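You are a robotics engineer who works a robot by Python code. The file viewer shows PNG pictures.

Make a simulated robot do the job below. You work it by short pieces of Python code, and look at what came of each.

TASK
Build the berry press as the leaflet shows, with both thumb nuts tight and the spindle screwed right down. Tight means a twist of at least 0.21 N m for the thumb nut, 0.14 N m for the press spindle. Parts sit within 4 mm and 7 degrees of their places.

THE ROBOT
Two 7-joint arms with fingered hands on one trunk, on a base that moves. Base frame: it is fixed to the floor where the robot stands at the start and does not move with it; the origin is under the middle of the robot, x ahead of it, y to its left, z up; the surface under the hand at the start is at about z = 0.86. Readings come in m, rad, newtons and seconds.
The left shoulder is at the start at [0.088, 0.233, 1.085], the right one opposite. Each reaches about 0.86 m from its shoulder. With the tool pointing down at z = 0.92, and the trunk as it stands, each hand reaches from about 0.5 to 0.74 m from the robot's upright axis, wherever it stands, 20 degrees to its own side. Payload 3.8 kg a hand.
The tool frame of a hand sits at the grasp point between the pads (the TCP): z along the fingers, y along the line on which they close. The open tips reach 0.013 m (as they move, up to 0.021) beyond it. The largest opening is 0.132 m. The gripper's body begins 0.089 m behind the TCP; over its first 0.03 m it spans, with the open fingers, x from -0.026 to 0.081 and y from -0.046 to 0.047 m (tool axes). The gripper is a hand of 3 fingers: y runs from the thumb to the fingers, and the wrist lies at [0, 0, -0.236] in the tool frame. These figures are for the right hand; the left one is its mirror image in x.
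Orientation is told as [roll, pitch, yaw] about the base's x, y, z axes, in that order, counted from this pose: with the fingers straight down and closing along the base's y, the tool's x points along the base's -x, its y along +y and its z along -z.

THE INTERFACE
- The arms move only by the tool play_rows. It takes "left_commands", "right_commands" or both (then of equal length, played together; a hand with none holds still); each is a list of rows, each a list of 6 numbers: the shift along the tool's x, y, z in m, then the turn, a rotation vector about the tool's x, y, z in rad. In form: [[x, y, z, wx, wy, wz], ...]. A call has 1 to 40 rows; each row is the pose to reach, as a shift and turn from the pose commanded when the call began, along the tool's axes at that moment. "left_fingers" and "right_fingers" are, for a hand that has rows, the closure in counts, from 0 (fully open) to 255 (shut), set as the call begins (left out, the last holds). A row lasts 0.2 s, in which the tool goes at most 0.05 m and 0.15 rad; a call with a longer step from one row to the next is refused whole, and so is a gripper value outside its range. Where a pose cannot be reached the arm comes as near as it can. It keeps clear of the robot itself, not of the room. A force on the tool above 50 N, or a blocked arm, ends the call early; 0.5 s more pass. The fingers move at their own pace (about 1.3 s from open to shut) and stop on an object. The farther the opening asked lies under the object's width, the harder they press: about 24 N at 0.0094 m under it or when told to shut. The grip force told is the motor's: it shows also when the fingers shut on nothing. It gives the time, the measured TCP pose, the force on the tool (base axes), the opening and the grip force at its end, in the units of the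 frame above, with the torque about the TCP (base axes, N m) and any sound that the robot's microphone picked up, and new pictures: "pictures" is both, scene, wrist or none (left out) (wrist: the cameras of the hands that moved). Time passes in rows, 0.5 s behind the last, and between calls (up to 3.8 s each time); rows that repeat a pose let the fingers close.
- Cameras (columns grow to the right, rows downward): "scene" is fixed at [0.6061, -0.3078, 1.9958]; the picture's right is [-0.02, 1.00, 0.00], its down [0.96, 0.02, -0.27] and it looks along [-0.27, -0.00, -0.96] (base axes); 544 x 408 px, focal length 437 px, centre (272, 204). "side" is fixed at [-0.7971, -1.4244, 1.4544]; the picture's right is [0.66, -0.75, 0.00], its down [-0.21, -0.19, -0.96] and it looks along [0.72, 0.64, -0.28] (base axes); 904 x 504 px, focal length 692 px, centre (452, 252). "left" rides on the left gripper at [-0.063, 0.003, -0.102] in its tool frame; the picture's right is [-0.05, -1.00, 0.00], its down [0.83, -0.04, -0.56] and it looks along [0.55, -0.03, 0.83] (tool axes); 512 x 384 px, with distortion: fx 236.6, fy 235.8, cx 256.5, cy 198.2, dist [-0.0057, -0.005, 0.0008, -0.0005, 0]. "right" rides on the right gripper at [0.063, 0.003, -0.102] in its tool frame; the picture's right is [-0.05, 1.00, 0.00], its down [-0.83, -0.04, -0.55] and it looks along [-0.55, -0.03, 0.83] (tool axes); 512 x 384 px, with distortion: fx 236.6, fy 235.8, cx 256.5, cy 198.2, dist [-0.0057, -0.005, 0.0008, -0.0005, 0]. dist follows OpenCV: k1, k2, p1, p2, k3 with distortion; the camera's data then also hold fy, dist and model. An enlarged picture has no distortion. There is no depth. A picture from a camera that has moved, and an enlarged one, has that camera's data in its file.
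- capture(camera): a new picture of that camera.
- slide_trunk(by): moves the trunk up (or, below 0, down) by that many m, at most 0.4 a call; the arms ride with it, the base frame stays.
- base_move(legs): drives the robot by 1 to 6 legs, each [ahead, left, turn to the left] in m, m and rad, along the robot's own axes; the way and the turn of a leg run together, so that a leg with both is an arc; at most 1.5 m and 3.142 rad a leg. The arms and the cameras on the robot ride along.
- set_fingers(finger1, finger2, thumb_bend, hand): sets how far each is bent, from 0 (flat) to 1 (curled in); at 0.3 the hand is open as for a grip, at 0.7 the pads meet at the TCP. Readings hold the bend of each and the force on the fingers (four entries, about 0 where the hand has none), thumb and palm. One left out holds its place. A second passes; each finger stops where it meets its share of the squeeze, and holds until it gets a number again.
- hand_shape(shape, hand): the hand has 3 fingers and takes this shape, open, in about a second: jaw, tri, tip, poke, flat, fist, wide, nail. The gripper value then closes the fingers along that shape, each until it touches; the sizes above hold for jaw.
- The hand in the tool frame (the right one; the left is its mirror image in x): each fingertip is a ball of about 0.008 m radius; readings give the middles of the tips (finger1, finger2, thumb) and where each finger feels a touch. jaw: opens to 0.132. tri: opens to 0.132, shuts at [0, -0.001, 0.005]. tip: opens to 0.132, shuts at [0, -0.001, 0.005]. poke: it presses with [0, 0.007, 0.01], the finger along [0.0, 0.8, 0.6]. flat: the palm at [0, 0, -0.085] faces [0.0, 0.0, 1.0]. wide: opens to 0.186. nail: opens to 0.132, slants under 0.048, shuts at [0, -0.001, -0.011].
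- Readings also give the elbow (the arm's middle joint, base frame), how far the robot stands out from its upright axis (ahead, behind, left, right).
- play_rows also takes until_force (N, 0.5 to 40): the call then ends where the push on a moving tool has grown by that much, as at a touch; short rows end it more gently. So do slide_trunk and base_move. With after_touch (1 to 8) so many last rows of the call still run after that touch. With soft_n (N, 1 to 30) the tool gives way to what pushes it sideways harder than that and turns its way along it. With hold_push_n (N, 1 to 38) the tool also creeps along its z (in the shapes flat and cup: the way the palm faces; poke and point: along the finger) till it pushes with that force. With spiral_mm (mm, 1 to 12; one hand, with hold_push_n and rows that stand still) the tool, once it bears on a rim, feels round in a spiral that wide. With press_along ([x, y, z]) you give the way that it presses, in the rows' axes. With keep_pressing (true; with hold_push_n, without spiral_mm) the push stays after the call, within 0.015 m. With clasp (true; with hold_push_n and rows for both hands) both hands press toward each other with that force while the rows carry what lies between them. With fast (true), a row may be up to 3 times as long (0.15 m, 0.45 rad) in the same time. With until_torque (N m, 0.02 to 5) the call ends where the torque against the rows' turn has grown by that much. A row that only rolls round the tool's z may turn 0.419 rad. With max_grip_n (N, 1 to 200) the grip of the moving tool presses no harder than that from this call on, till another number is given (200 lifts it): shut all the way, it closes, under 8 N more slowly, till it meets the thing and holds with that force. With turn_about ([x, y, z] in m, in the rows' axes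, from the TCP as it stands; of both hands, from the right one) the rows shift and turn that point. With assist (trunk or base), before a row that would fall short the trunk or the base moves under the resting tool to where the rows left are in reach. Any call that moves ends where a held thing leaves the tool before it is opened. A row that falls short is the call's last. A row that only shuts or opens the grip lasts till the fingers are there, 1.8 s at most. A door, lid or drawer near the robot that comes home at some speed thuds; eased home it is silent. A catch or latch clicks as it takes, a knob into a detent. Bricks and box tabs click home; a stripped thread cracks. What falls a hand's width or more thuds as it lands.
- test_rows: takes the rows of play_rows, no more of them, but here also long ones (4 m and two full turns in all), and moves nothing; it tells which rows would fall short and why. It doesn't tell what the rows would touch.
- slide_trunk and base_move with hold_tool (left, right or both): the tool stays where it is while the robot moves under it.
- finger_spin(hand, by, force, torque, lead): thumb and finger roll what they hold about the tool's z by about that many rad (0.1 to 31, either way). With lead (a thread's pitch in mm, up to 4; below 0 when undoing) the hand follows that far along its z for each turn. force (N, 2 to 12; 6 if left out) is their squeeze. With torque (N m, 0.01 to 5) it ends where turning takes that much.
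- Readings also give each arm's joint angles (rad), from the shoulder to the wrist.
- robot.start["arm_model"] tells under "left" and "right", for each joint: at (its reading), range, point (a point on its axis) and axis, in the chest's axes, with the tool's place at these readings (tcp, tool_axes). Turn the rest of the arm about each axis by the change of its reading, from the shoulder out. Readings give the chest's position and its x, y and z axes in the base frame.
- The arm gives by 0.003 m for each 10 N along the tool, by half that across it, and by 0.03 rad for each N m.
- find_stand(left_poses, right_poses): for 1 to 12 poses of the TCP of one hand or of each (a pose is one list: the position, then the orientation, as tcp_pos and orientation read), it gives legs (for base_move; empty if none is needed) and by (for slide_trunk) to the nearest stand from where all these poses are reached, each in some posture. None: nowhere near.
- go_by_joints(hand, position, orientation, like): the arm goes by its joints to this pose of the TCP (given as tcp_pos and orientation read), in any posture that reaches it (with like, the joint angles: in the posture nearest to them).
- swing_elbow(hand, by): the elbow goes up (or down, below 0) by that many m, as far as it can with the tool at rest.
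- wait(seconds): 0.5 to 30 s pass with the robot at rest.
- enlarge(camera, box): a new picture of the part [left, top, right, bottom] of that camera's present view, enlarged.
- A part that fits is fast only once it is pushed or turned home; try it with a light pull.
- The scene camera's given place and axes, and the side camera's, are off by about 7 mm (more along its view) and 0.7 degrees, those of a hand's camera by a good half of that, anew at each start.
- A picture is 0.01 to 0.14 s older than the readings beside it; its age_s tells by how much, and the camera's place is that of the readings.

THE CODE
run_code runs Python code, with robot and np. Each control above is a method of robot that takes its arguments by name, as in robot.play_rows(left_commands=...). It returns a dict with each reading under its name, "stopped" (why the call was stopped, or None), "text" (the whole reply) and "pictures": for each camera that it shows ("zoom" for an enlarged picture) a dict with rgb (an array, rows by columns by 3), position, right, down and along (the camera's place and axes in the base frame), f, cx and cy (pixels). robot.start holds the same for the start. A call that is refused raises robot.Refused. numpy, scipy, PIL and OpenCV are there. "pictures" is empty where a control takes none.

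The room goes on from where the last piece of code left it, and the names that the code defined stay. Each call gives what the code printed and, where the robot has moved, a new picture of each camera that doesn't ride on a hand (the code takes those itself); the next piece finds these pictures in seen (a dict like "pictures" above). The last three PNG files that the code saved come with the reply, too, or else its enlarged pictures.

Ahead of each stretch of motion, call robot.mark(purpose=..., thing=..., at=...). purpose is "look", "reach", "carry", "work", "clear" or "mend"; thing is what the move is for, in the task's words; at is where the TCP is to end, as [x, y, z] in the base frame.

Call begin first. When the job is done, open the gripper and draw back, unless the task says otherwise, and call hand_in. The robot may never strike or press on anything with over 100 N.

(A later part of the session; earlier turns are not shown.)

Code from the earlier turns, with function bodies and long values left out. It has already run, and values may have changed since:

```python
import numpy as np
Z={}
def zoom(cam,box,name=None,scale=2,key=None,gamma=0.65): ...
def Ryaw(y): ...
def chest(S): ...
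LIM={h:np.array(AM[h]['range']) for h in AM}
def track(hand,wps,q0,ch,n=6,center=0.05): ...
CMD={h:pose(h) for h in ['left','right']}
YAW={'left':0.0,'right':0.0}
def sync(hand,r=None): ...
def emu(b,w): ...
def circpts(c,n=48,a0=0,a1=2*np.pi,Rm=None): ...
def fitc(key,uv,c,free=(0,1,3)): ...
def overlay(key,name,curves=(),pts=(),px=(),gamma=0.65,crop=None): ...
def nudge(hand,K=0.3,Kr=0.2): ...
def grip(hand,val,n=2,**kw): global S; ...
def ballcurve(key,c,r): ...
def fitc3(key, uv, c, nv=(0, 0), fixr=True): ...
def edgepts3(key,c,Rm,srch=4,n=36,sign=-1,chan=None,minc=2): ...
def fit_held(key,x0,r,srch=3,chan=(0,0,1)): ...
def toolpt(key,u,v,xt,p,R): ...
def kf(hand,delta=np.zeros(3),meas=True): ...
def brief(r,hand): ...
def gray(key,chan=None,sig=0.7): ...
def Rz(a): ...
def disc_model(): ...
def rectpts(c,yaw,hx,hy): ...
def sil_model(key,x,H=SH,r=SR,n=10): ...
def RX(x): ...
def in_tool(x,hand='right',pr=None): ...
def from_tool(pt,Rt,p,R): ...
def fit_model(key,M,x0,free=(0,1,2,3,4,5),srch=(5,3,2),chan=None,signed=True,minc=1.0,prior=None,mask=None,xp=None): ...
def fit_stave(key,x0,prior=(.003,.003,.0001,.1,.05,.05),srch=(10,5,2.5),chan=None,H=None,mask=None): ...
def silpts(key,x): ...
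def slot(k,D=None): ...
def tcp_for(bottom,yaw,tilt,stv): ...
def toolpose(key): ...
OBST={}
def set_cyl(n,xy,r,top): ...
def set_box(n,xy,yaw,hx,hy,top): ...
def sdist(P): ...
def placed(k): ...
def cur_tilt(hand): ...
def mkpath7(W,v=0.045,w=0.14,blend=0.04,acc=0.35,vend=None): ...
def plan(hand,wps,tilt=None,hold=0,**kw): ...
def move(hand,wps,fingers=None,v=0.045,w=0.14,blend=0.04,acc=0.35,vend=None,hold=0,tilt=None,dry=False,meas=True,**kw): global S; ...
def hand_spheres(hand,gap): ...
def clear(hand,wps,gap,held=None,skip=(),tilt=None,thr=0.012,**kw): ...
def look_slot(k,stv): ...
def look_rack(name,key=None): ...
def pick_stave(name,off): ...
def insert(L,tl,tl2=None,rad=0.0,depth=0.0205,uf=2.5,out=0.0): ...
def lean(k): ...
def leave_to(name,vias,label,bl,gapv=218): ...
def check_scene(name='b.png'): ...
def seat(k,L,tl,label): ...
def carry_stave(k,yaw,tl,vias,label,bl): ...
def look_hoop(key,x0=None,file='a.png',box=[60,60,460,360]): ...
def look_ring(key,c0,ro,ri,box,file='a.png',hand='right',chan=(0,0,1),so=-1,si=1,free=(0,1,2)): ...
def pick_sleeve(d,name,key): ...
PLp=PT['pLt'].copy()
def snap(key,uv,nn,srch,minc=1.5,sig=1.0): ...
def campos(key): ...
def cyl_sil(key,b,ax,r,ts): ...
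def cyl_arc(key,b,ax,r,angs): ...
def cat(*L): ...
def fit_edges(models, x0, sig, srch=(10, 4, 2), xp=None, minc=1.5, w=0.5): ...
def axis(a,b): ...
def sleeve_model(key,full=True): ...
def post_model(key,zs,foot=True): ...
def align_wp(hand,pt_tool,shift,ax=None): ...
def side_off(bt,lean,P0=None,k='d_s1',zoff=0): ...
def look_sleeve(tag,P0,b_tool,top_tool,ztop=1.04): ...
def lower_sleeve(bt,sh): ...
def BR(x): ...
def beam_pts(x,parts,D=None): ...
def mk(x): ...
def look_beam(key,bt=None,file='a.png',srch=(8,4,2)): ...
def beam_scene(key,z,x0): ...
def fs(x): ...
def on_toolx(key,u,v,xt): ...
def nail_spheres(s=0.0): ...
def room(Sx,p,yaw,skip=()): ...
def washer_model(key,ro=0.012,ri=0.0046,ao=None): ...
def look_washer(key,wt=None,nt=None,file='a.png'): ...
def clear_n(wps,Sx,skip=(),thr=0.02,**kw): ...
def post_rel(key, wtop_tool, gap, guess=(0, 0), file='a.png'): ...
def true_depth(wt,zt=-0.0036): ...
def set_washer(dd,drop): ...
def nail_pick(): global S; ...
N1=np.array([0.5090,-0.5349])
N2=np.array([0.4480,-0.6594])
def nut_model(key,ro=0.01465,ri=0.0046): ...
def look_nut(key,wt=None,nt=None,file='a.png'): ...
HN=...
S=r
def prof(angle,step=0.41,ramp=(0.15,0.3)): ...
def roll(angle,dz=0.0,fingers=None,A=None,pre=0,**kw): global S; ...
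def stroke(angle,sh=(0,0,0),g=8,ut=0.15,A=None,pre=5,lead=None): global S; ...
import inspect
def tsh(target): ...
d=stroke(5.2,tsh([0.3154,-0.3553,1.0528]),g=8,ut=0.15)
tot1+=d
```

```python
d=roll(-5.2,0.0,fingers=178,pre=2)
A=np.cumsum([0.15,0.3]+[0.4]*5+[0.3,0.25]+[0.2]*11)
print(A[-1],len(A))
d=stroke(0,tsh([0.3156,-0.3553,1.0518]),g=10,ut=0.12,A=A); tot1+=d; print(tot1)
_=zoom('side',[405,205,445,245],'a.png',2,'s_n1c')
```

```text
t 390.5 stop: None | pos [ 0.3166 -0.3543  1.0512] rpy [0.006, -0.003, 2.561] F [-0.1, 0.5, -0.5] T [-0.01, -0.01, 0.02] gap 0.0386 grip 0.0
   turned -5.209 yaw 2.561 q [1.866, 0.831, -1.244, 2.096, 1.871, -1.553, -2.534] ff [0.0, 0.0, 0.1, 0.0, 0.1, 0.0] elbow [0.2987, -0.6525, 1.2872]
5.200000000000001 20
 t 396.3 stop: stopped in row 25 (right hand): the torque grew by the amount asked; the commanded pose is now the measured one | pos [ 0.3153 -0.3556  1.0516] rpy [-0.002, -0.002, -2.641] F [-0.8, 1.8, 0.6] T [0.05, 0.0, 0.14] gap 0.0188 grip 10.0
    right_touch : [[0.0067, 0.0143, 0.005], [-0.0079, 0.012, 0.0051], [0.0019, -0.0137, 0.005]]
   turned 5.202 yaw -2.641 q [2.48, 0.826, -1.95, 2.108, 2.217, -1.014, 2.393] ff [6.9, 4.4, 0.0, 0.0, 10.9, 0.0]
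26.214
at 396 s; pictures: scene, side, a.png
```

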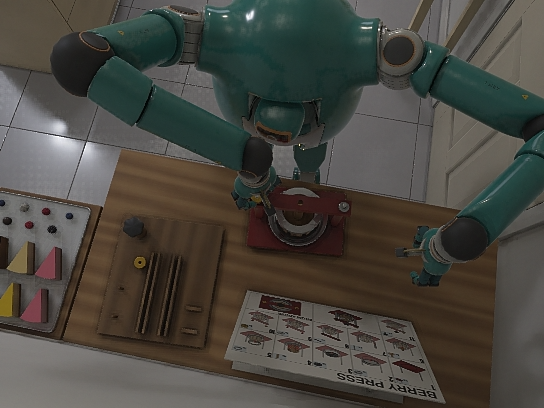

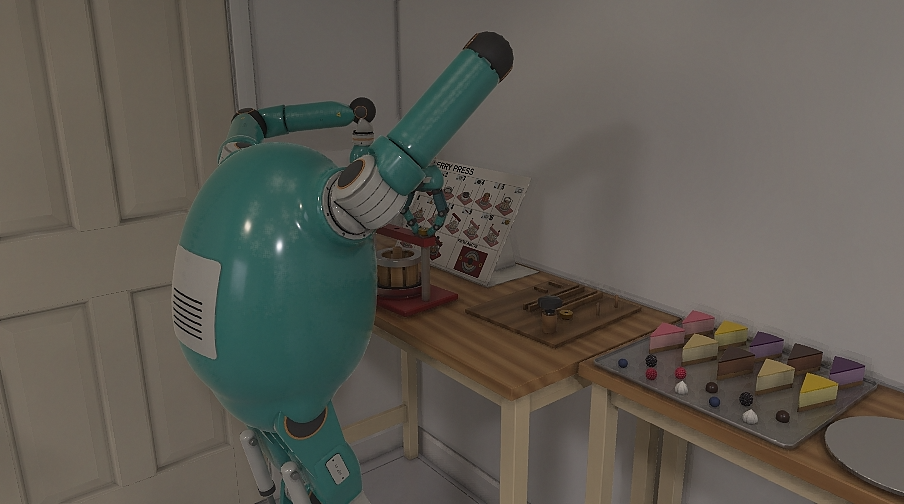

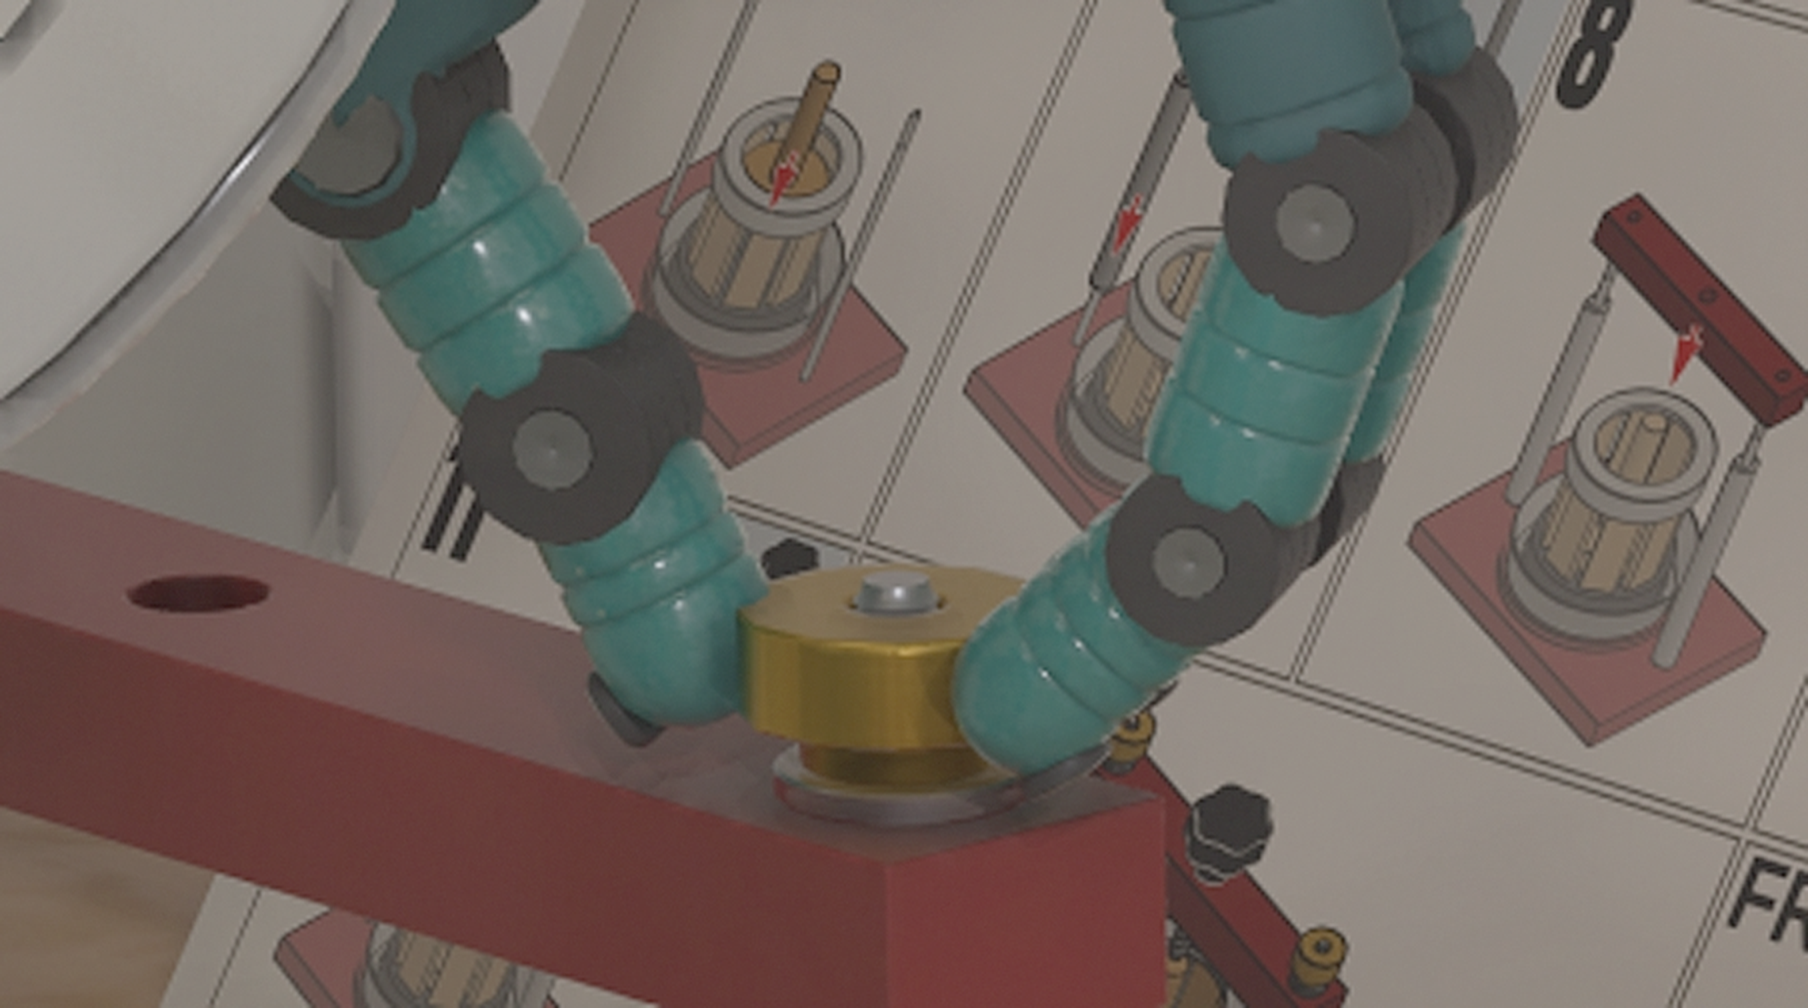

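```python
A=np.cumsum([0.035]*16)
d=stroke(0,(0,0,0),g=20,ut=0.15,A=A,pre=3); tot1+=d; print(tot1)
print(S['text'][:1500])
```

```text
t 401.6 stop: stopped in row 17 (right hand): the torque grew by the amount asked; the commanded pose is now the measured one | pos [ 0.3163 -0.3553  1.0519] rpy [-0.002, -0.004, -3.07] F [0.3, 1.1, -0.7] T [-0.06, -0.02, 0.2] gap 0.0189 grip 20.4
    right_touch : [[0.0071, 0.0141, 0.0048], [-0.0081, 0.0122, 0.005], [0.0006, -0.0125, 0.004]]
   turned 0.429 yaw -3.07 q [2.538, 0.798, -2.021, 2.103, 2.274, -0.962, 2.772] ff [14.2, 11.2, 0.0, 0.0, 21.3, 0.1]
26.642999999999997
time: 401.6
left_tcp_pos: [0.4537, 0.0002, 1.0497]
left_orientation: [-0.002, 0.001, -1.551]
left_force: [-0.7, 0.6, -0.7]
left_ft_torque: [-0.03, -0.02, 0.02]
left_finger_gap: 0.0496
left_gripper_force: 0.1
left_shape: tip
left_bend: [0.55, 0.55, 0.55]
left_finger forces: [0.1, 0.0, 0.0, 0.0, 0.0, 0.0]
left_fingertips: [[-0.0123, 0.0325, 0.0047], [0.0116, 0.0319, 0.0049], [0.0005, -0.0336, 0.0044]]
left_joint angles: [1.496, 1.447, -1.077, 1.85, -1.358, 1.674, -2.278]
left_elbow: [0.2374, 0.202, 1.2506]
right_tcp_pos: [0.3163, -0.3553, 1.0519]
right_orientation: [-0.002, -0.004, -3.07]
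right_force: [0.3, 1.1, -0.7]
right_ft_torque: [-0.06, -0.02, 0.2]
right_finger_gap: 0.0189
right_gripper_force: 20.4
right_shape: tip
right_bend: [0.65, 0.65, 0.64]
right_finger forces: [14.2, 11.2, 0.0, 0.0, 21.3, 0.1]
right_fingertips: [[0.0118, 0.0168, 0.0055], [-0.012, 0.0164, 0.0053], [0.0005, -0.0186, 0.0031]]
right_touch: [[0.0071, 0.0141, 0.0048], [-0.0081, 0.0122, 0.005], [0.0006, -0.0125, 0.004]]
right_joint angles: [2.538, 0.798, -2.021, 2.103, 2.274, -0.962, 2.772]
right_elbow: [0.2209, -0.5944, 1.4425]
right joints allow a turn about the tool's z of: [0.698, -6.109]
trunk travel left (down, up): [-0.475, 0.007]
robot x, y, heading: [-0.0022, -0.2896, -0.077]
stands out: [0.5, 0.28, 0.578, 0.359]
chest position: [-0.0117, -0.2877, 1.178]
chest axes: [[0.985, -0.0743, -0.1557], [0.0752, 0.9972, 0.0], [0.1553, -0.0117, 0.9878]]
stops so far: 1
stopped in row 17 (right hand): the tor
at 402 s; pictures: scene, side
```

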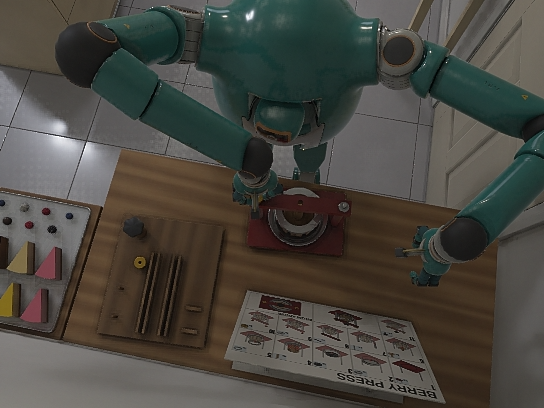

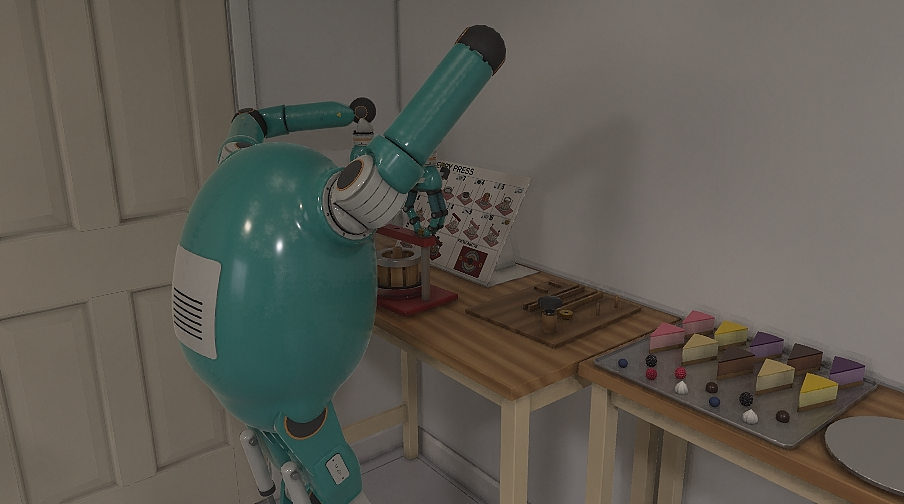

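```python
T=[]
for i in range(8):
    r=robot.capture(camera='right')
    T.append(r.get('right_ft_torque'))
print(T, r.get('time')); print(r['text'][:300]); print(S['text'][1480:])
```

```text
[None, None, None, None, None, None, None, None] None
taken
right hand): the torque grew by the amount asked; the commanded pose is now the measured one
at 402 s; pictures: none, as the robot has not moved
```

```python
A=np.cumsum([0.04]*5)
d=stroke(0,(0,0,0),g=20,ut=0.18,A=A,pre=0); tot1+=d; print(tot1)
print(S['text'][-400:])
```

```text
t 403.7 stop: None | pos [ 0.3168 -0.3553  1.0519] rpy [-0.001, -0.002, 3.026] F [0.3, 0.0, 1.4] T [-0.03, 0.02, 0.36] gap 0.0196 grip 19.8
    right_touch : [[0.0082, 0.0129, 0.0051], [-0.0093, 0.0124, 0.0046], [0.0008, -0.013, 0.004]]
   turned 0.187 yaw -3.257 q [2.567, 0.784, -2.056, 2.103, 2.302, -0.937, 2.934] ff [16.4, 9.9, 0.0, 0.0, 23.1, 0.0]
26.830185307179583
.937, 2.934]
right_elbow: [0.2187, -0.5877, 1.4455]
right joints allow a turn about the tool's z of: [0.524, -6.283]
trunk travel left (down, up): [-0.475, 0.007]
robot x, y, heading: [-0.0023, -0.2896, -0.077]
stands out: [0.5, 0.28, 0.578, 0.354]
chest position: [-0.0117, -0.2875, 1.178]
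chest axes: [[0.985, -0.0743, -0.1557], [0.0752, 0.9972, -0.0001], [0.1553, -0.0116, 0.9878]]
stops so far: 1
at 404 s; pictures: scene, side
```

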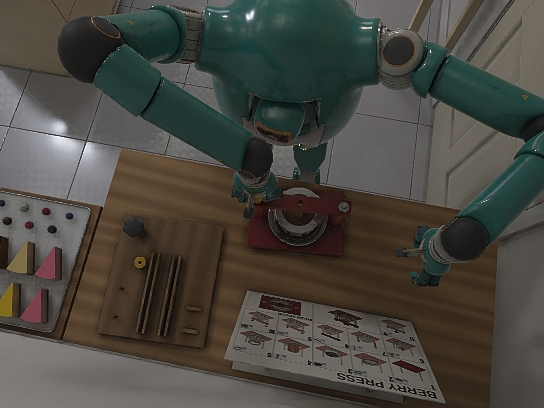

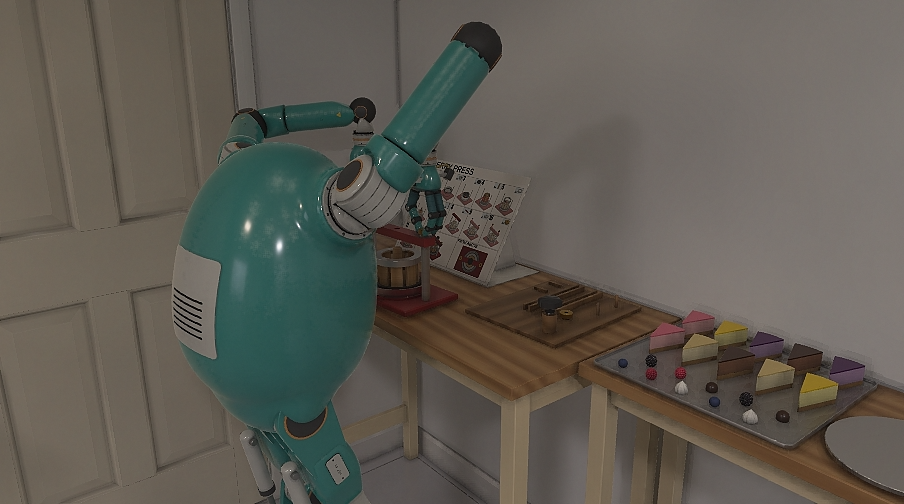

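```python
print(OBST.keys()); print(N1,N2)
Sx=hand_spheres('right',0.043)
for yw in np.arange(-3.1,3.2,0.3):
    print(round(yw,2),room(Sx,[*N2[:2],0.885],yw,skip=('n2',)))
```

```text
dict_keys(['pRt', 'pLt', 'knob', 'pan', 'hoop', 'plstem', 'slR', 'slL', 'beam', 'railB0', 'railB1', 'railA0', 'railA1', 'k1', 'k2', 'peg1', 'peg2', 'n2'])
[ 0.509  -0.5349] [ 0.448  -0.6594]
-3.1 (np.float64(-0.008999999999999946), 'railB0')
-2.8 (np.float64(-0.008999999999999946), 'railB0')
-2.5 (np.float64(-0.0047699990940416395), 'railB0')
-2.2 (np.float64(0.0019858354909763638), 'railB0')
-1.9 (np.float64(0.0028145634444934654), 'knob')
-1.6 (np.float64(-0.005240442974361003), 'knob')
-1.3 (np.float64(-0.005143704799955208), 'railB0')
-1.0 (np.float64(-0.009499999999999946), 'railB0')
-0.7 (np.float64(-0.00785629797281959), 'railB0')
-0.4 (np.float64(-0.007573759020682299), 'railB0')
-0.1 (np.float64(-0.009499999999999946), 'railB0')
0.2 (np.float64(-0.0073636221368268496), 'railB0')
0.5 (np.float64(-0.008029373047857157), 'railB0')
0.8 (np.float64(-0.009499999999999946), 'railB0')
1.1 (np.float64(-0.00453703995863632), 'railB0')
1.4 (np.float64(-0.008620675940642707), 'knob')
1.7 (np.float64(-0.005839218930170909), 'knob')
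2.0 (np.float64(-0.008242024013750012), 'knob')
2.3 (np.float64(-0.005293948511432802), 'railB0')
2.6 (np.float64(-0.008999999999999946), 'railB0')
2.9 (np.float64(-0.008999999999999946), 'railB0')
3.2 (np.float64(-0.008999999999999946), 'railB0')
at 404 s; pictures: none, as the robot has not moved
```

```python
Sx=hand_spheres('right',0.039)
def rooms(Sx,p,yaw,skip=(),thr=0.012):
    P=np.array(p)+Sx[:,:3]@Ryaw(yaw).T; return {n:round(float((d-Sx[:,3]).min()*1000),1) for n,d in sdist(P).items() if n not in skip and (d-Sx[:,3]).min()<thr}
for yw in np.arange(-2.3,-1.7,0.05):
    print(round(yw,2),rooms(Sx,[*N2[:2],0.885],yw))
print(OBST['knob'],OBST['n2'],OBST['railB0'])
p=CMD['right'][0]; print(p,YAW)
wps=[[p[0],p[1],1.075,YAW['right']+0.05],[0.38,-0.50,1.07,-2.6],[*N2[:2],0.98,-2.03],[*N2[:2],0.925,-2.03]]
move('right',wps,dry=True); clear('right',wps,0.039)
_=zoom('scene',[110,200,190,290],'a.png',2,'s_n2')
```

```text
-2.3 {'railB0': 0.7, 'n2': 3.7}
-2.25 {'railB0': 1.7, 'n2': 3.7}
-2.2 {'railB0': 2.8, 'n2': 3.7}
-2.15 {'railB0': 4.0, 'n2': 3.7}
-2.1 {'knob': 11.2, 'railB0': 5.2, 'n2': 3.7}
-2.05 {'knob': 9.1, 'railB0': 6.4, 'n2': 3.7}
-2.0 {'knob': 7.1, 'railB0': 7.7, 'n2': 3.7}
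-1.95 {'knob': 5.1, 'railB0': 9.0, 'n2': 3.7}
-1.9 {'knob': 3.2, 'railB0': 10.3, 'n2': 3.7}
-1.85 {'knob': 1.5, 'railB0': 9.5, 'n2': 3.7}
-1.8 {'knob': -0.1, 'railB0': 8.1, 'n2': 3.7}
-1.75 {'knob': -1.5, 'railB0': 6.7, 'n2': 3.7}
('c', array([ 0.366 , -0.6679]), 0.027, 0.94) ('c', array([ 0.4482, -0.6595]), 0.015, 0.8835) ('b', array([ 0.5207, -0.6397]), np.float64(-0.11337434847999987), np.float64(0.10015877343416428), 0.0029, 0.8815)
[ 0.3168 -0.3553  1.0519] {'left': np.float64(-1.5569258025904584), 'right': np.float64(-3.257185307179586)}
  test 13 every row is in reach
  clearance mm: {'pRt': (9.5, 3), 'beam': (11.0, 1)} rows 13
at 404 s; pictures: scene, side, a.png
```

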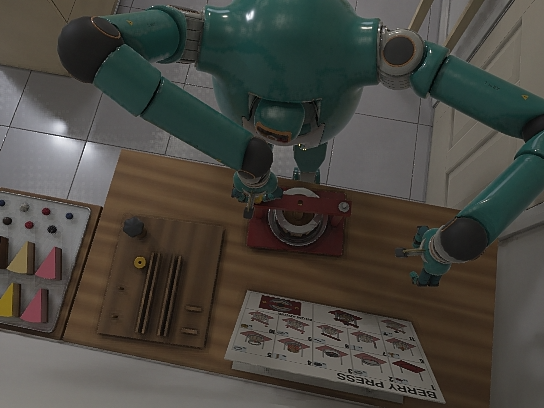

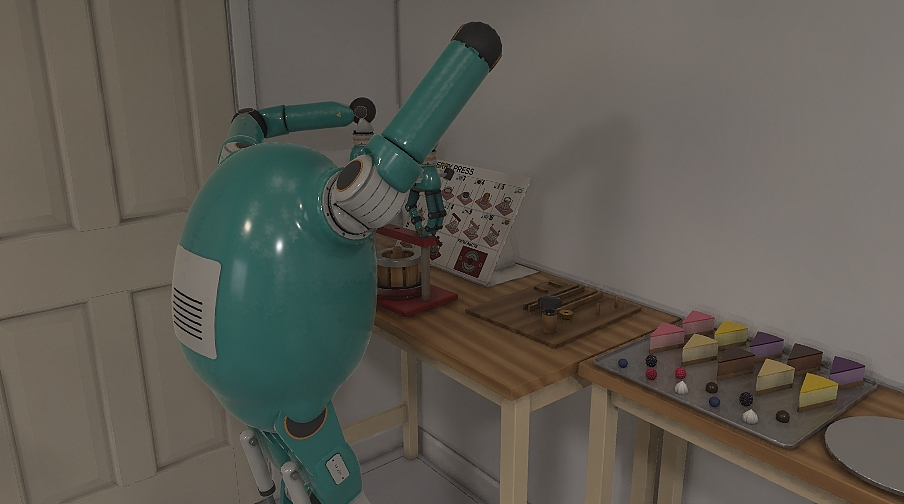

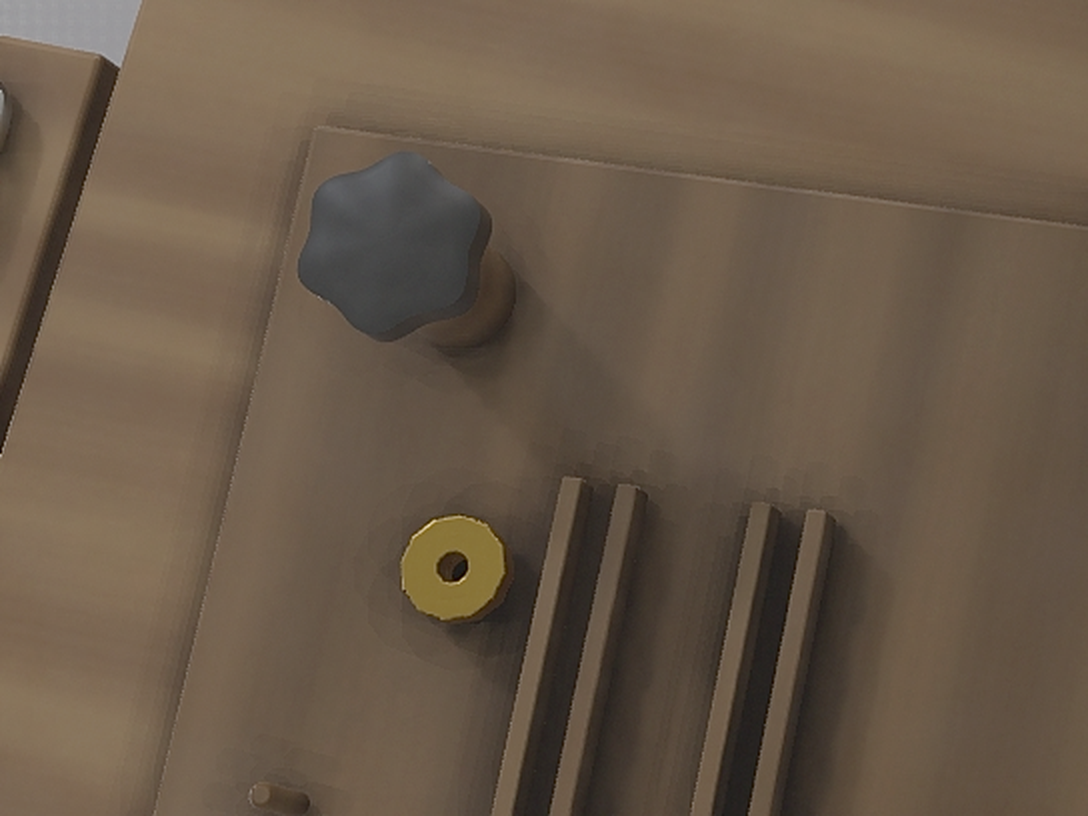

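```python
set_cyl('n1',[0.3160,-0.3553],0.015,1.0505)
p=CMD['right'][0]
wps=[[p[0],p[1],1.082,YAW['right']+0.1],[0.385,-0.51,1.07,-2.6],[*N2[:2],0.99,-2.02],[*N2[:2],0.915,-2.02]]
c=clear('right',wps,0.039,blend=0.02,thr=0.02)
if c>0.002:
    robot.mark(purpose='clear',thing='thumb nut',at=[float(p[0]),float(p[1]),1.08])
    grip('right',178,3,max_grip_n=9); sync('right')
    robot.mark(purpose='reach',thing='second thumb nut',at=[float(N2[0]),float(N2[1]),0.885])
    move('right',wps,blend=0.02)
    rel=look_ring('r_n2a',[*N2[:2],0.8835],0.01465,0.0046,[176,70,336,230],'a.png',chan=(1,1,-1))
```

```text
clearance mm: {'pRt': (14.2, 1), 'knob': (13.0, 13), 'beam': (10.9, 1), 'n1': (3.6, 1)} rows 13
 t 405.2 stop: None | pos [ 0.3167 -0.3555  1.0519] rpy [-0.004, -0.003, 3.014] F [0.0, 0.22, 0.25] T [0.03, -0.01, 0.0] gap 0.0388 grip 0.1
   tips [[0.0119, 0.0274, 0.0053], [-0.0121, 0.028, 0.0056], [-0.0009, -0.0296, 0.0055]] ff [0.1, 0.0, 0.0, 0.0, 0.1, 0.1] bend [0.58, 0.58, 0.58]
 t 408.3 stop: None | pos [ 0.4462 -0.6586  0.9129] rpy [-0.004, -0.001, -2.021] F [-0.1, 0.1, -0.2] T [0.02, -0.01, 0.0] gap 0.0388 grip 0.0
   err mm [-1.8  0.8 -2.1] mrad [ 1.  4. -1.] q [1.939, 1.269, -2.117, 1.689, 1.925, -1.018, 0.969]
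outer [ 0.4486 -0.6605  0.8836  0.0146] 36 0.083 inner [ 0.4485 -0.6607  0.8836  0.0045] 24 0.063 rel mm [  2.51  -1.73 -30.78]
at 408 s; pictures: scene, side, a.png
```

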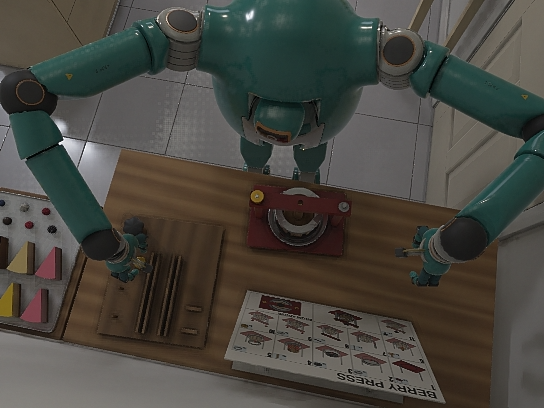

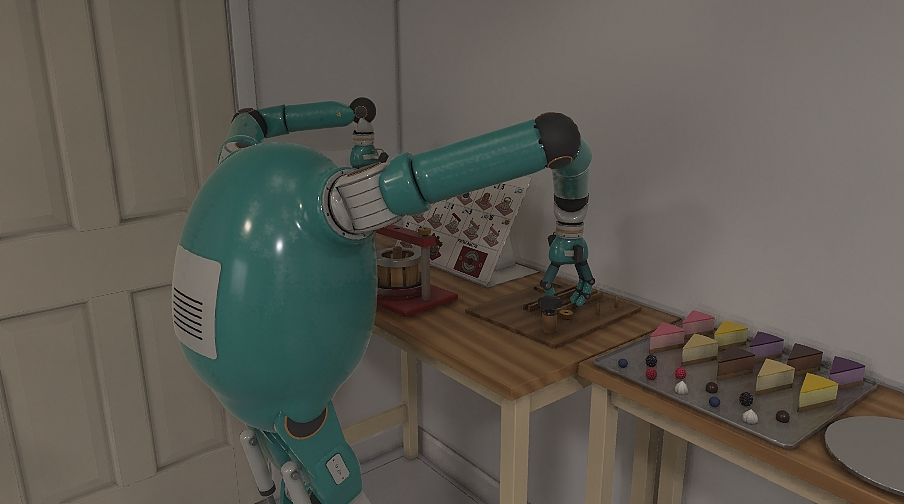

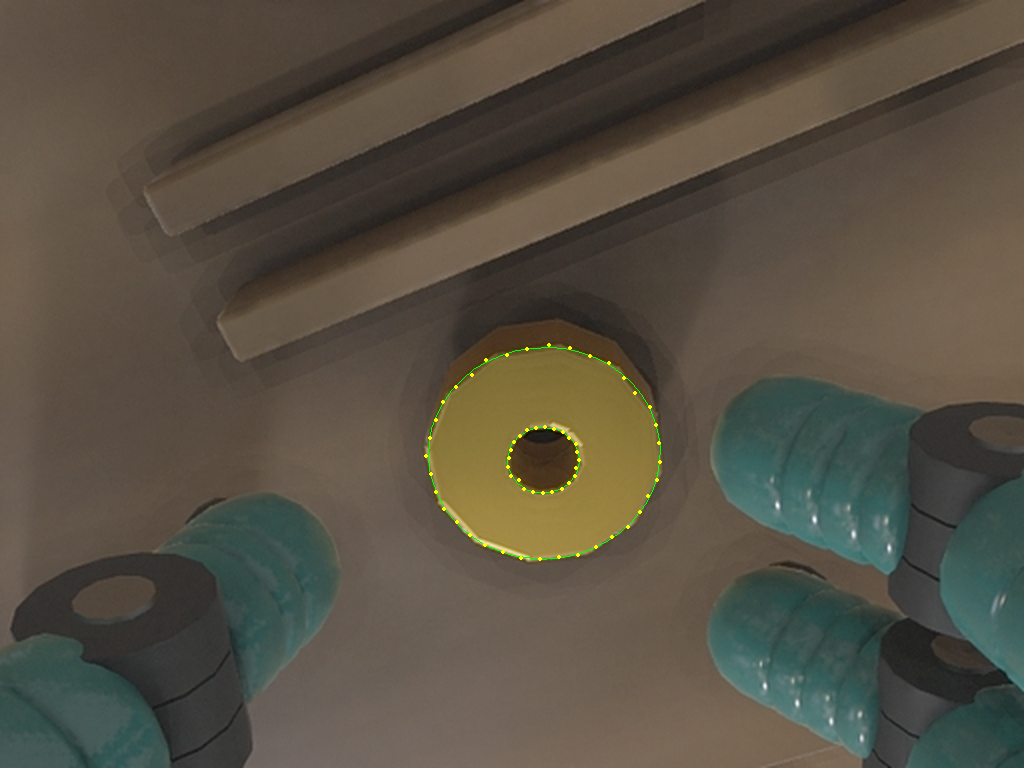

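```python
p=CMD['right'][0]
tg=[p[0]+0.0023,p[1]-0.0016,p[2]-0.0287,-2.02]
move('right',[[tg[0],tg[1],p[2]-0.010,-2.02],tg],blend=0.008,until_force=3)
if not S['stopped']:
    grip('right',255,6,max_grip_n=9)
x,wt,nt=look_nut('r_n2b')
```

```text
t 409.8 stop: None | pos [ 0.4483 -0.6604  0.8845] rpy [-0.003, 0.0, -2.024] F [0.2, 0.5, -0.9] T [0.0, 0.0, 0.0] gap 0.0388 grip 0.1
   err mm [-1.6  0.5 -0.5] mrad [ 1.  3. -4.] q [1.874, 1.237, -2.114, 1.66, 1.904, -0.967, 0.97]
 t 412.0 stop: None | pos [ 0.4483 -0.6605  0.8847] rpy [-0.002, 0.001, -2.022] F [-0.22, 0.17, 0.14] T [-0.02, -0.02, 0.02] gap 0.0195 grip 7.8
    right_touch : [[0.0074, 0.0154, 0.0048], [-0.0072, 0.013, 0.0053], [0.0, -0.0119, 0.0043]]
   tips [[0.0126, 0.0197, 0.0048], [-0.0123, 0.0181, 0.0055], [0.0, -0.0187, 0.0041]] ff [3.6, 3.4, 0.1, 0.0, 7.1, 0.0] bend [0.63, 0.64, 0.65]
nut top in tool [-1.38  2.32  4.65] lean [0.199 0.072] 26 0.21
at 412 s; pictures: scene, side, a.png
```

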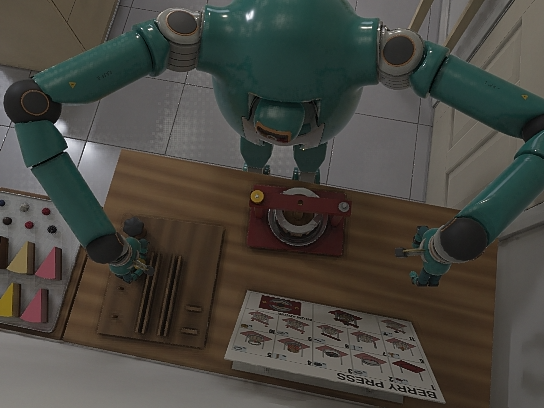

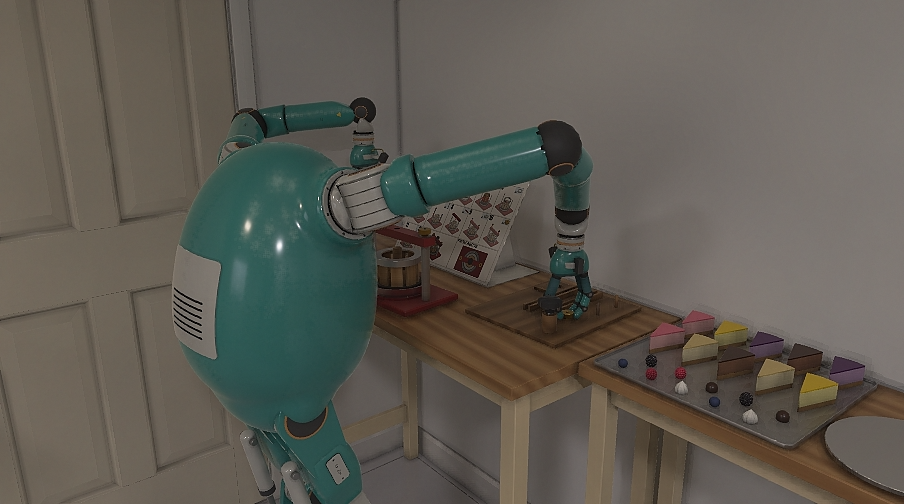

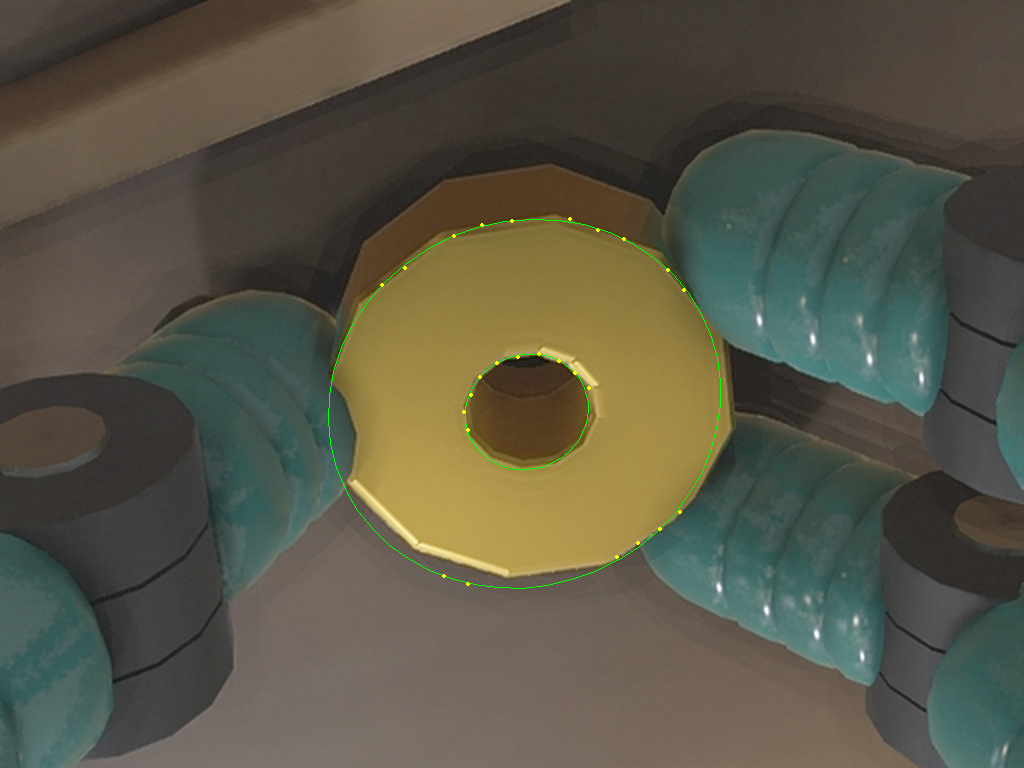

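```python
rel=look_ring('r_n2b',[0.4502,-0.6612,0.8835],0.01465,0.0046,[195,130,325,240],'a.png',chan=(1,1,-1))
p,R=toolpose('r_n2b'); print(R.T@rel, true_depth(R.T@rel,0.001))
print([k for k in Z.keys()][-25:])
```

```text
outer [ 0.4484 -0.6615  0.8839  0.0146] 35 0.125 inner [ 0.4485 -0.6616  0.8839  0.0047] 24 0.048 rel mm [ 2.06 -1.24 -2.95]
[-0.0002  0.0024  0.0029] [0.001  0.0024 0.001 ]
['r80_w', 'r81_n', 's_w7', 'd_n6', 'r82_n', 'r83_n', 'd_n7', 'r84_n', 'r85_n', 'r85_w', 'd_n8', 'r86_n', 'd_n9', 'r87_n', 'd_n10', 'r88_n', 'd_n11', 'r89_n', 'd_n12', 's_n1a', 's_n1b', 's_n1c', 's_n2', 'r_n2a', 'r_n2b']
at 412 s; pictures: a.png
```

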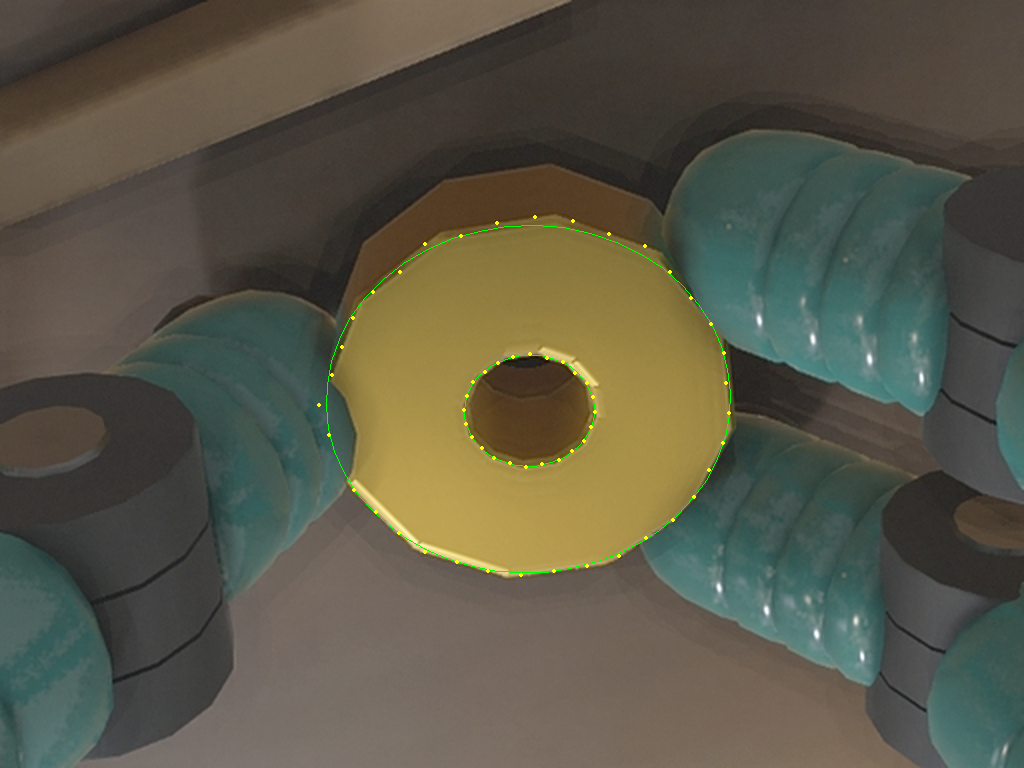

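```python
wt2=np.array([0.0005,0.0024,0.002])
q0=S['right_joint angles']
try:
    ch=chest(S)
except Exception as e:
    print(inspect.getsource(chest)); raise
PLt=np.array([0.3337,-0.157])
q=track('right',[[0.449,-0.66,0.97,-2.0],[0.42,-0.5,1.10,-0.8],[*PLt,1.10,1.0],[*PLt,1.10,2.0],[*PLt,1.10,2.6],[*PLt,1.055,2.9],[*PLt,1.055,1.0],[*PLt,1.055,-1.0],[*PLt,1.055,-2.0],[*PLt,1.055,-2.4]],q0,ch)
print(LIM['right'] if isinstance(LIM,dict) else LIM); print(HN)
```

```text
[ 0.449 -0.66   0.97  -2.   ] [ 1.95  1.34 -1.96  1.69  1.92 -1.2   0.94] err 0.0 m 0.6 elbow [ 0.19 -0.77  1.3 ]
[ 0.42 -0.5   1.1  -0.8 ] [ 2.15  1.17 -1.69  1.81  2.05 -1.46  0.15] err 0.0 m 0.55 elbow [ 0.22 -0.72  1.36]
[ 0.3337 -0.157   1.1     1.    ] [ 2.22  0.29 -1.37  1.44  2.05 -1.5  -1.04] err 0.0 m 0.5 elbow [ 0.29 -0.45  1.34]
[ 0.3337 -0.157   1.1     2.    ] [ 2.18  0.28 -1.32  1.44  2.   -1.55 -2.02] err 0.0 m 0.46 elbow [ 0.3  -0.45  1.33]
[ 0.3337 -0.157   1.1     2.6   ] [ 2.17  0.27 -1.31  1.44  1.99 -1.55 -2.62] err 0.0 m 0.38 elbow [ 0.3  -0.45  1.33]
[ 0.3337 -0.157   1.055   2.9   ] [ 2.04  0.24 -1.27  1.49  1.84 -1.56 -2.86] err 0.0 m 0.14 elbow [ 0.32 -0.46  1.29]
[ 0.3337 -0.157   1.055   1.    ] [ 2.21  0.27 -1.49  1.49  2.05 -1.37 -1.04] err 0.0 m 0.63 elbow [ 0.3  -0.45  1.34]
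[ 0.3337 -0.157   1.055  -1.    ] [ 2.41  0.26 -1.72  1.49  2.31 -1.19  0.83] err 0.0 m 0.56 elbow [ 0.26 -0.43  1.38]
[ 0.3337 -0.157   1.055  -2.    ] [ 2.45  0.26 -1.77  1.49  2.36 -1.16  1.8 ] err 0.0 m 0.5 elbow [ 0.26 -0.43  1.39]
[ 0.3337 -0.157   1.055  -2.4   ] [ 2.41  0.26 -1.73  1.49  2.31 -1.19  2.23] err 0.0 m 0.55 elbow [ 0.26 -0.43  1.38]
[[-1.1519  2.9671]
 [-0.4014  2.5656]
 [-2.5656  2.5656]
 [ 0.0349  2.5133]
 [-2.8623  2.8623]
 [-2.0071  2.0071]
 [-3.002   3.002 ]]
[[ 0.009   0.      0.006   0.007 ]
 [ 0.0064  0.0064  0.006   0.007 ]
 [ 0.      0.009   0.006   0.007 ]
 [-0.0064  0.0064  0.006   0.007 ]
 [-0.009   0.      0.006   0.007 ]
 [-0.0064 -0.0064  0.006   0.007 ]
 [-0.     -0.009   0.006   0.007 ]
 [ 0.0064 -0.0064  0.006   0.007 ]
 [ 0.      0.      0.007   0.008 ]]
at 412 s; pictures: none, as the robot has not moved
```

```python
OBST.pop('n2',None)
p=CMD['right'][0]; Y2=2.5
off=(Ryaw(Y2)@wt2)[:2]
PLn=np.array(PLp[:2])+[0.0012,-0.0005]
tg=PLn-off; print(off,tg)
wps=[[p[0],p[1],0.96,-1.95],[0.42,-0.50,1.085,-0.3],[0.375,-0.32,1.105,1.2],[*tg,1.10,Y2]]
kw=dict(w=0.148,blend=0.04)
ok=move('right',wps,dry=True,**kw); c=clear('right',wps,0.03,held=HN,thr=0.025,**kw)
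if ok and c>0.003:
    robot.mark(purpose='carry',thing='second thumb nut',at=[float(tg[0]),float(tg[1]),1.056])
    move('right',wps,**kw)
    _=zoom('right',[176,70,336,230],'b.png',2,'r_n2c')
```

```text
[-0.001  -0.0022] [ 0.3346 -0.1537]
  test 34 right hand would fall short: row 24, 25, 26, 27, 28, 29, 30, 31, 32, 33, 34 (row 24: joint 5, 7 at its end (1 is at the shoulder); short by 0.006 m and 1.222 rad; another posture of the arm reaches the last pose; with assist the robot looks for a place from which the rows are in reach)
  clearance mm: {'knob': (8.9, 1), 'railB0': (10.5, 1), 'peg1': (22.9, 1)} rows 34
at 412 s; pictures: scene, side
```

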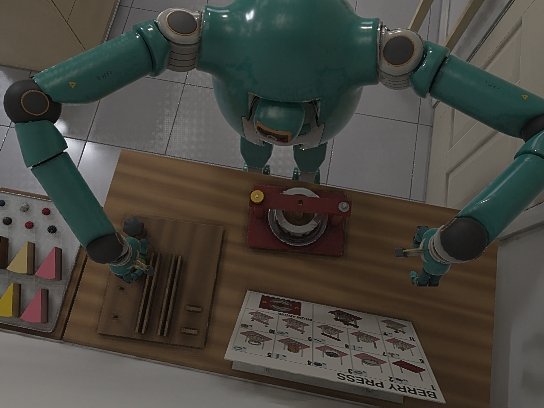

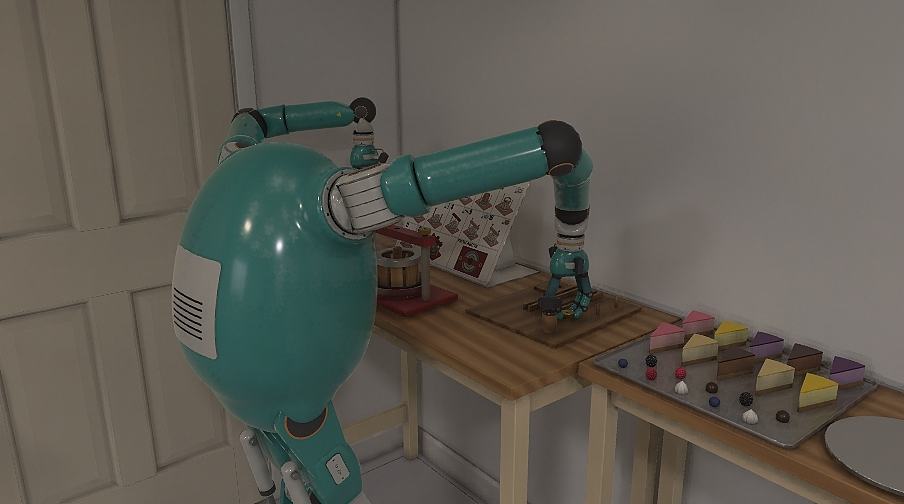

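```python
_plan=plan
def plan(hand,wps,tilt=None,hold=0,**kw):
    path,out,rows=_plan(hand,wps,tilt,hold,**kw); prev=np.zeros(3); new=[]
    for r_ in rows:
        rv=np.array(r_[3:]); n=np.linalg.norm(rv)
        if n>1e-6:
            alt=rv*(1-2*np.pi/n)
            if np.linalg.norm(alt-prev)<np.linalg.norm(rv-prev): rv=alt
        prev=rv; new.append([float(v) for v in (*r_[:3],*rv)])
    return path,out,new
_,_,rows=plan('right',wps,**kw); print(np.array(rows)[[0,10,21,22,23,24,-1]])
ok=move('right',wps,dry=True,**kw)
if ok:
    robot.mark(purpose='carry',thing='second thumb nut',at=[float(tg[0]),float(tg[1]),1.056])
    move('right',wps,**kw)
    _=zoom('right',[176,70,336,230],'b.png',2,'r_n2c')
```

```text
[[ 0.     -0.     -0.0154 -0.0001 -0.     -0.0144]
 [ 0.1013 -0.0742 -0.1712 -0.0003 -0.0003 -1.338 ]
 [ 0.2465 -0.192  -0.2162 -0.0001 -0.0006 -2.9257]
 [ 0.2603 -0.2036 -0.2178 -0.     -0.0006 -3.0701]
 [ 0.2744 -0.2152 -0.2187  0.     -0.0007 -3.2144]
 [ 0.2887 -0.227  -0.2192  0.0001 -0.0007 -3.3587]
 [ 0.4067 -0.3241 -0.2151  0.0008 -0.0009 -4.5206]]
  test 34 every row is in reach
 t 419.3 stop: None | pos [ 0.3349 -0.153   1.1001] rpy [0.003, 0.001, 2.501] F [-0.9, 0.2, -0.4] T [-0.03, 0.01, 0.04] gap 0.02 grip 9.1
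    right_touch : [[0.0077, 0.0147, 0.0045], [-0.0067, 0.0131, 0.0051], [0.0004, -0.0113, 0.0045]]
   err mm [0.3 0.7 0.1] mrad [-3.  1.  1.] q [2.157, 0.255, -1.283, 1.417, 1.963, -1.583, -2.515]
at 419 s; pictures: scene, side, b.png
```

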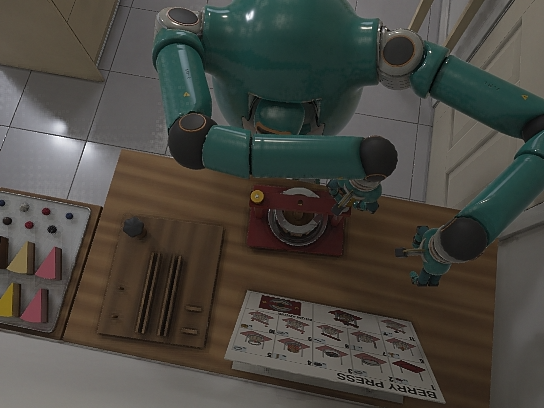

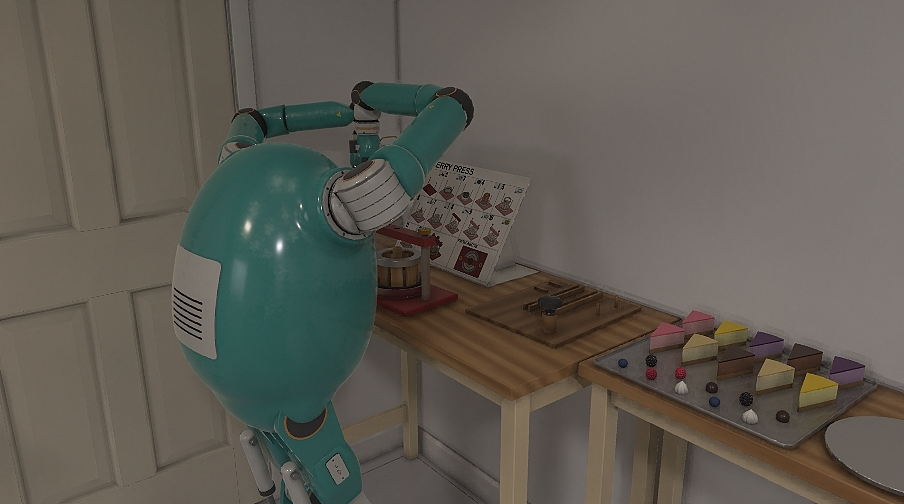

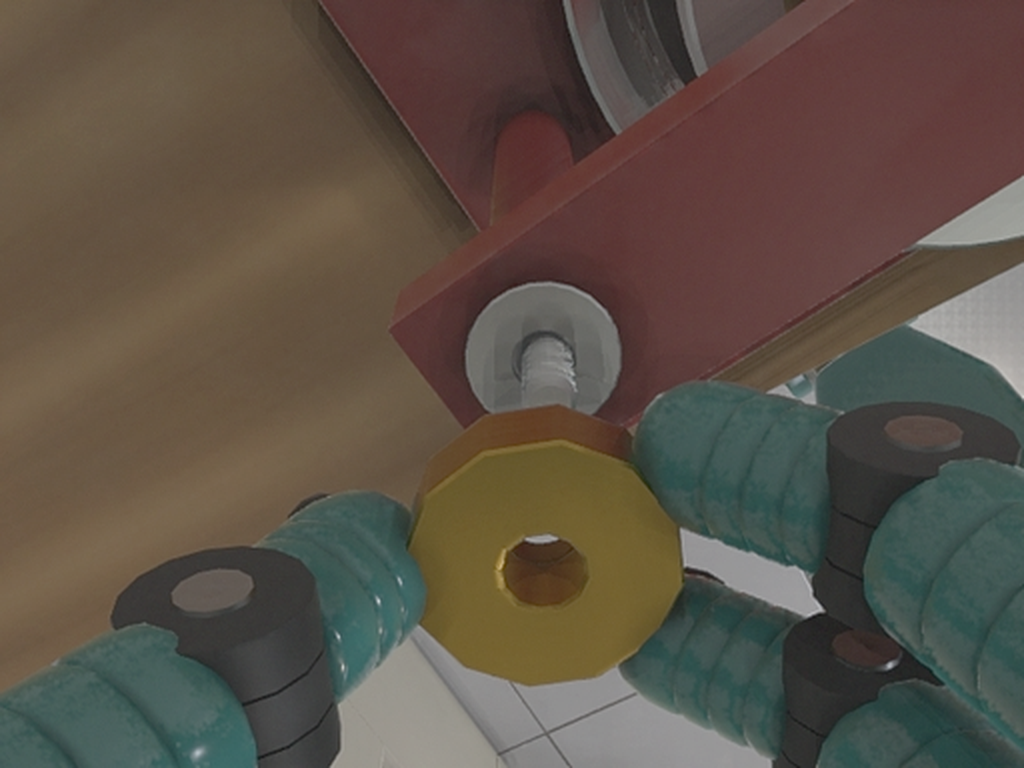

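```python
p,R=toolpose('r_n2c'); 
rel=look_ring('r_n2d',p+R@wt2,0.01465,0.0046,[195,130,325,240],'a.png',chan=(1,1,-2))
p,R=toolpose('r_n2d'); print(p,R.T@rel, true_depth(R.T@rel,0.001))
_=zoom('right',[230,100,300,165],'c.png',2,'r_n2e')
```

```text
outer [ 0.3336 -0.1537  1.0996  0.0146] 33 0.098 inner [ 0.3334 -0.1539  1.0996  0.0045] 24 0.079 rel mm [-0.97 -2.21 -1.65]
[ 0.3346 -0.1515  1.1012] [0.0006 0.0023 0.0017] [0.0009 0.0024 0.001 ]
at 419 s; pictures: a.png, c.png
```

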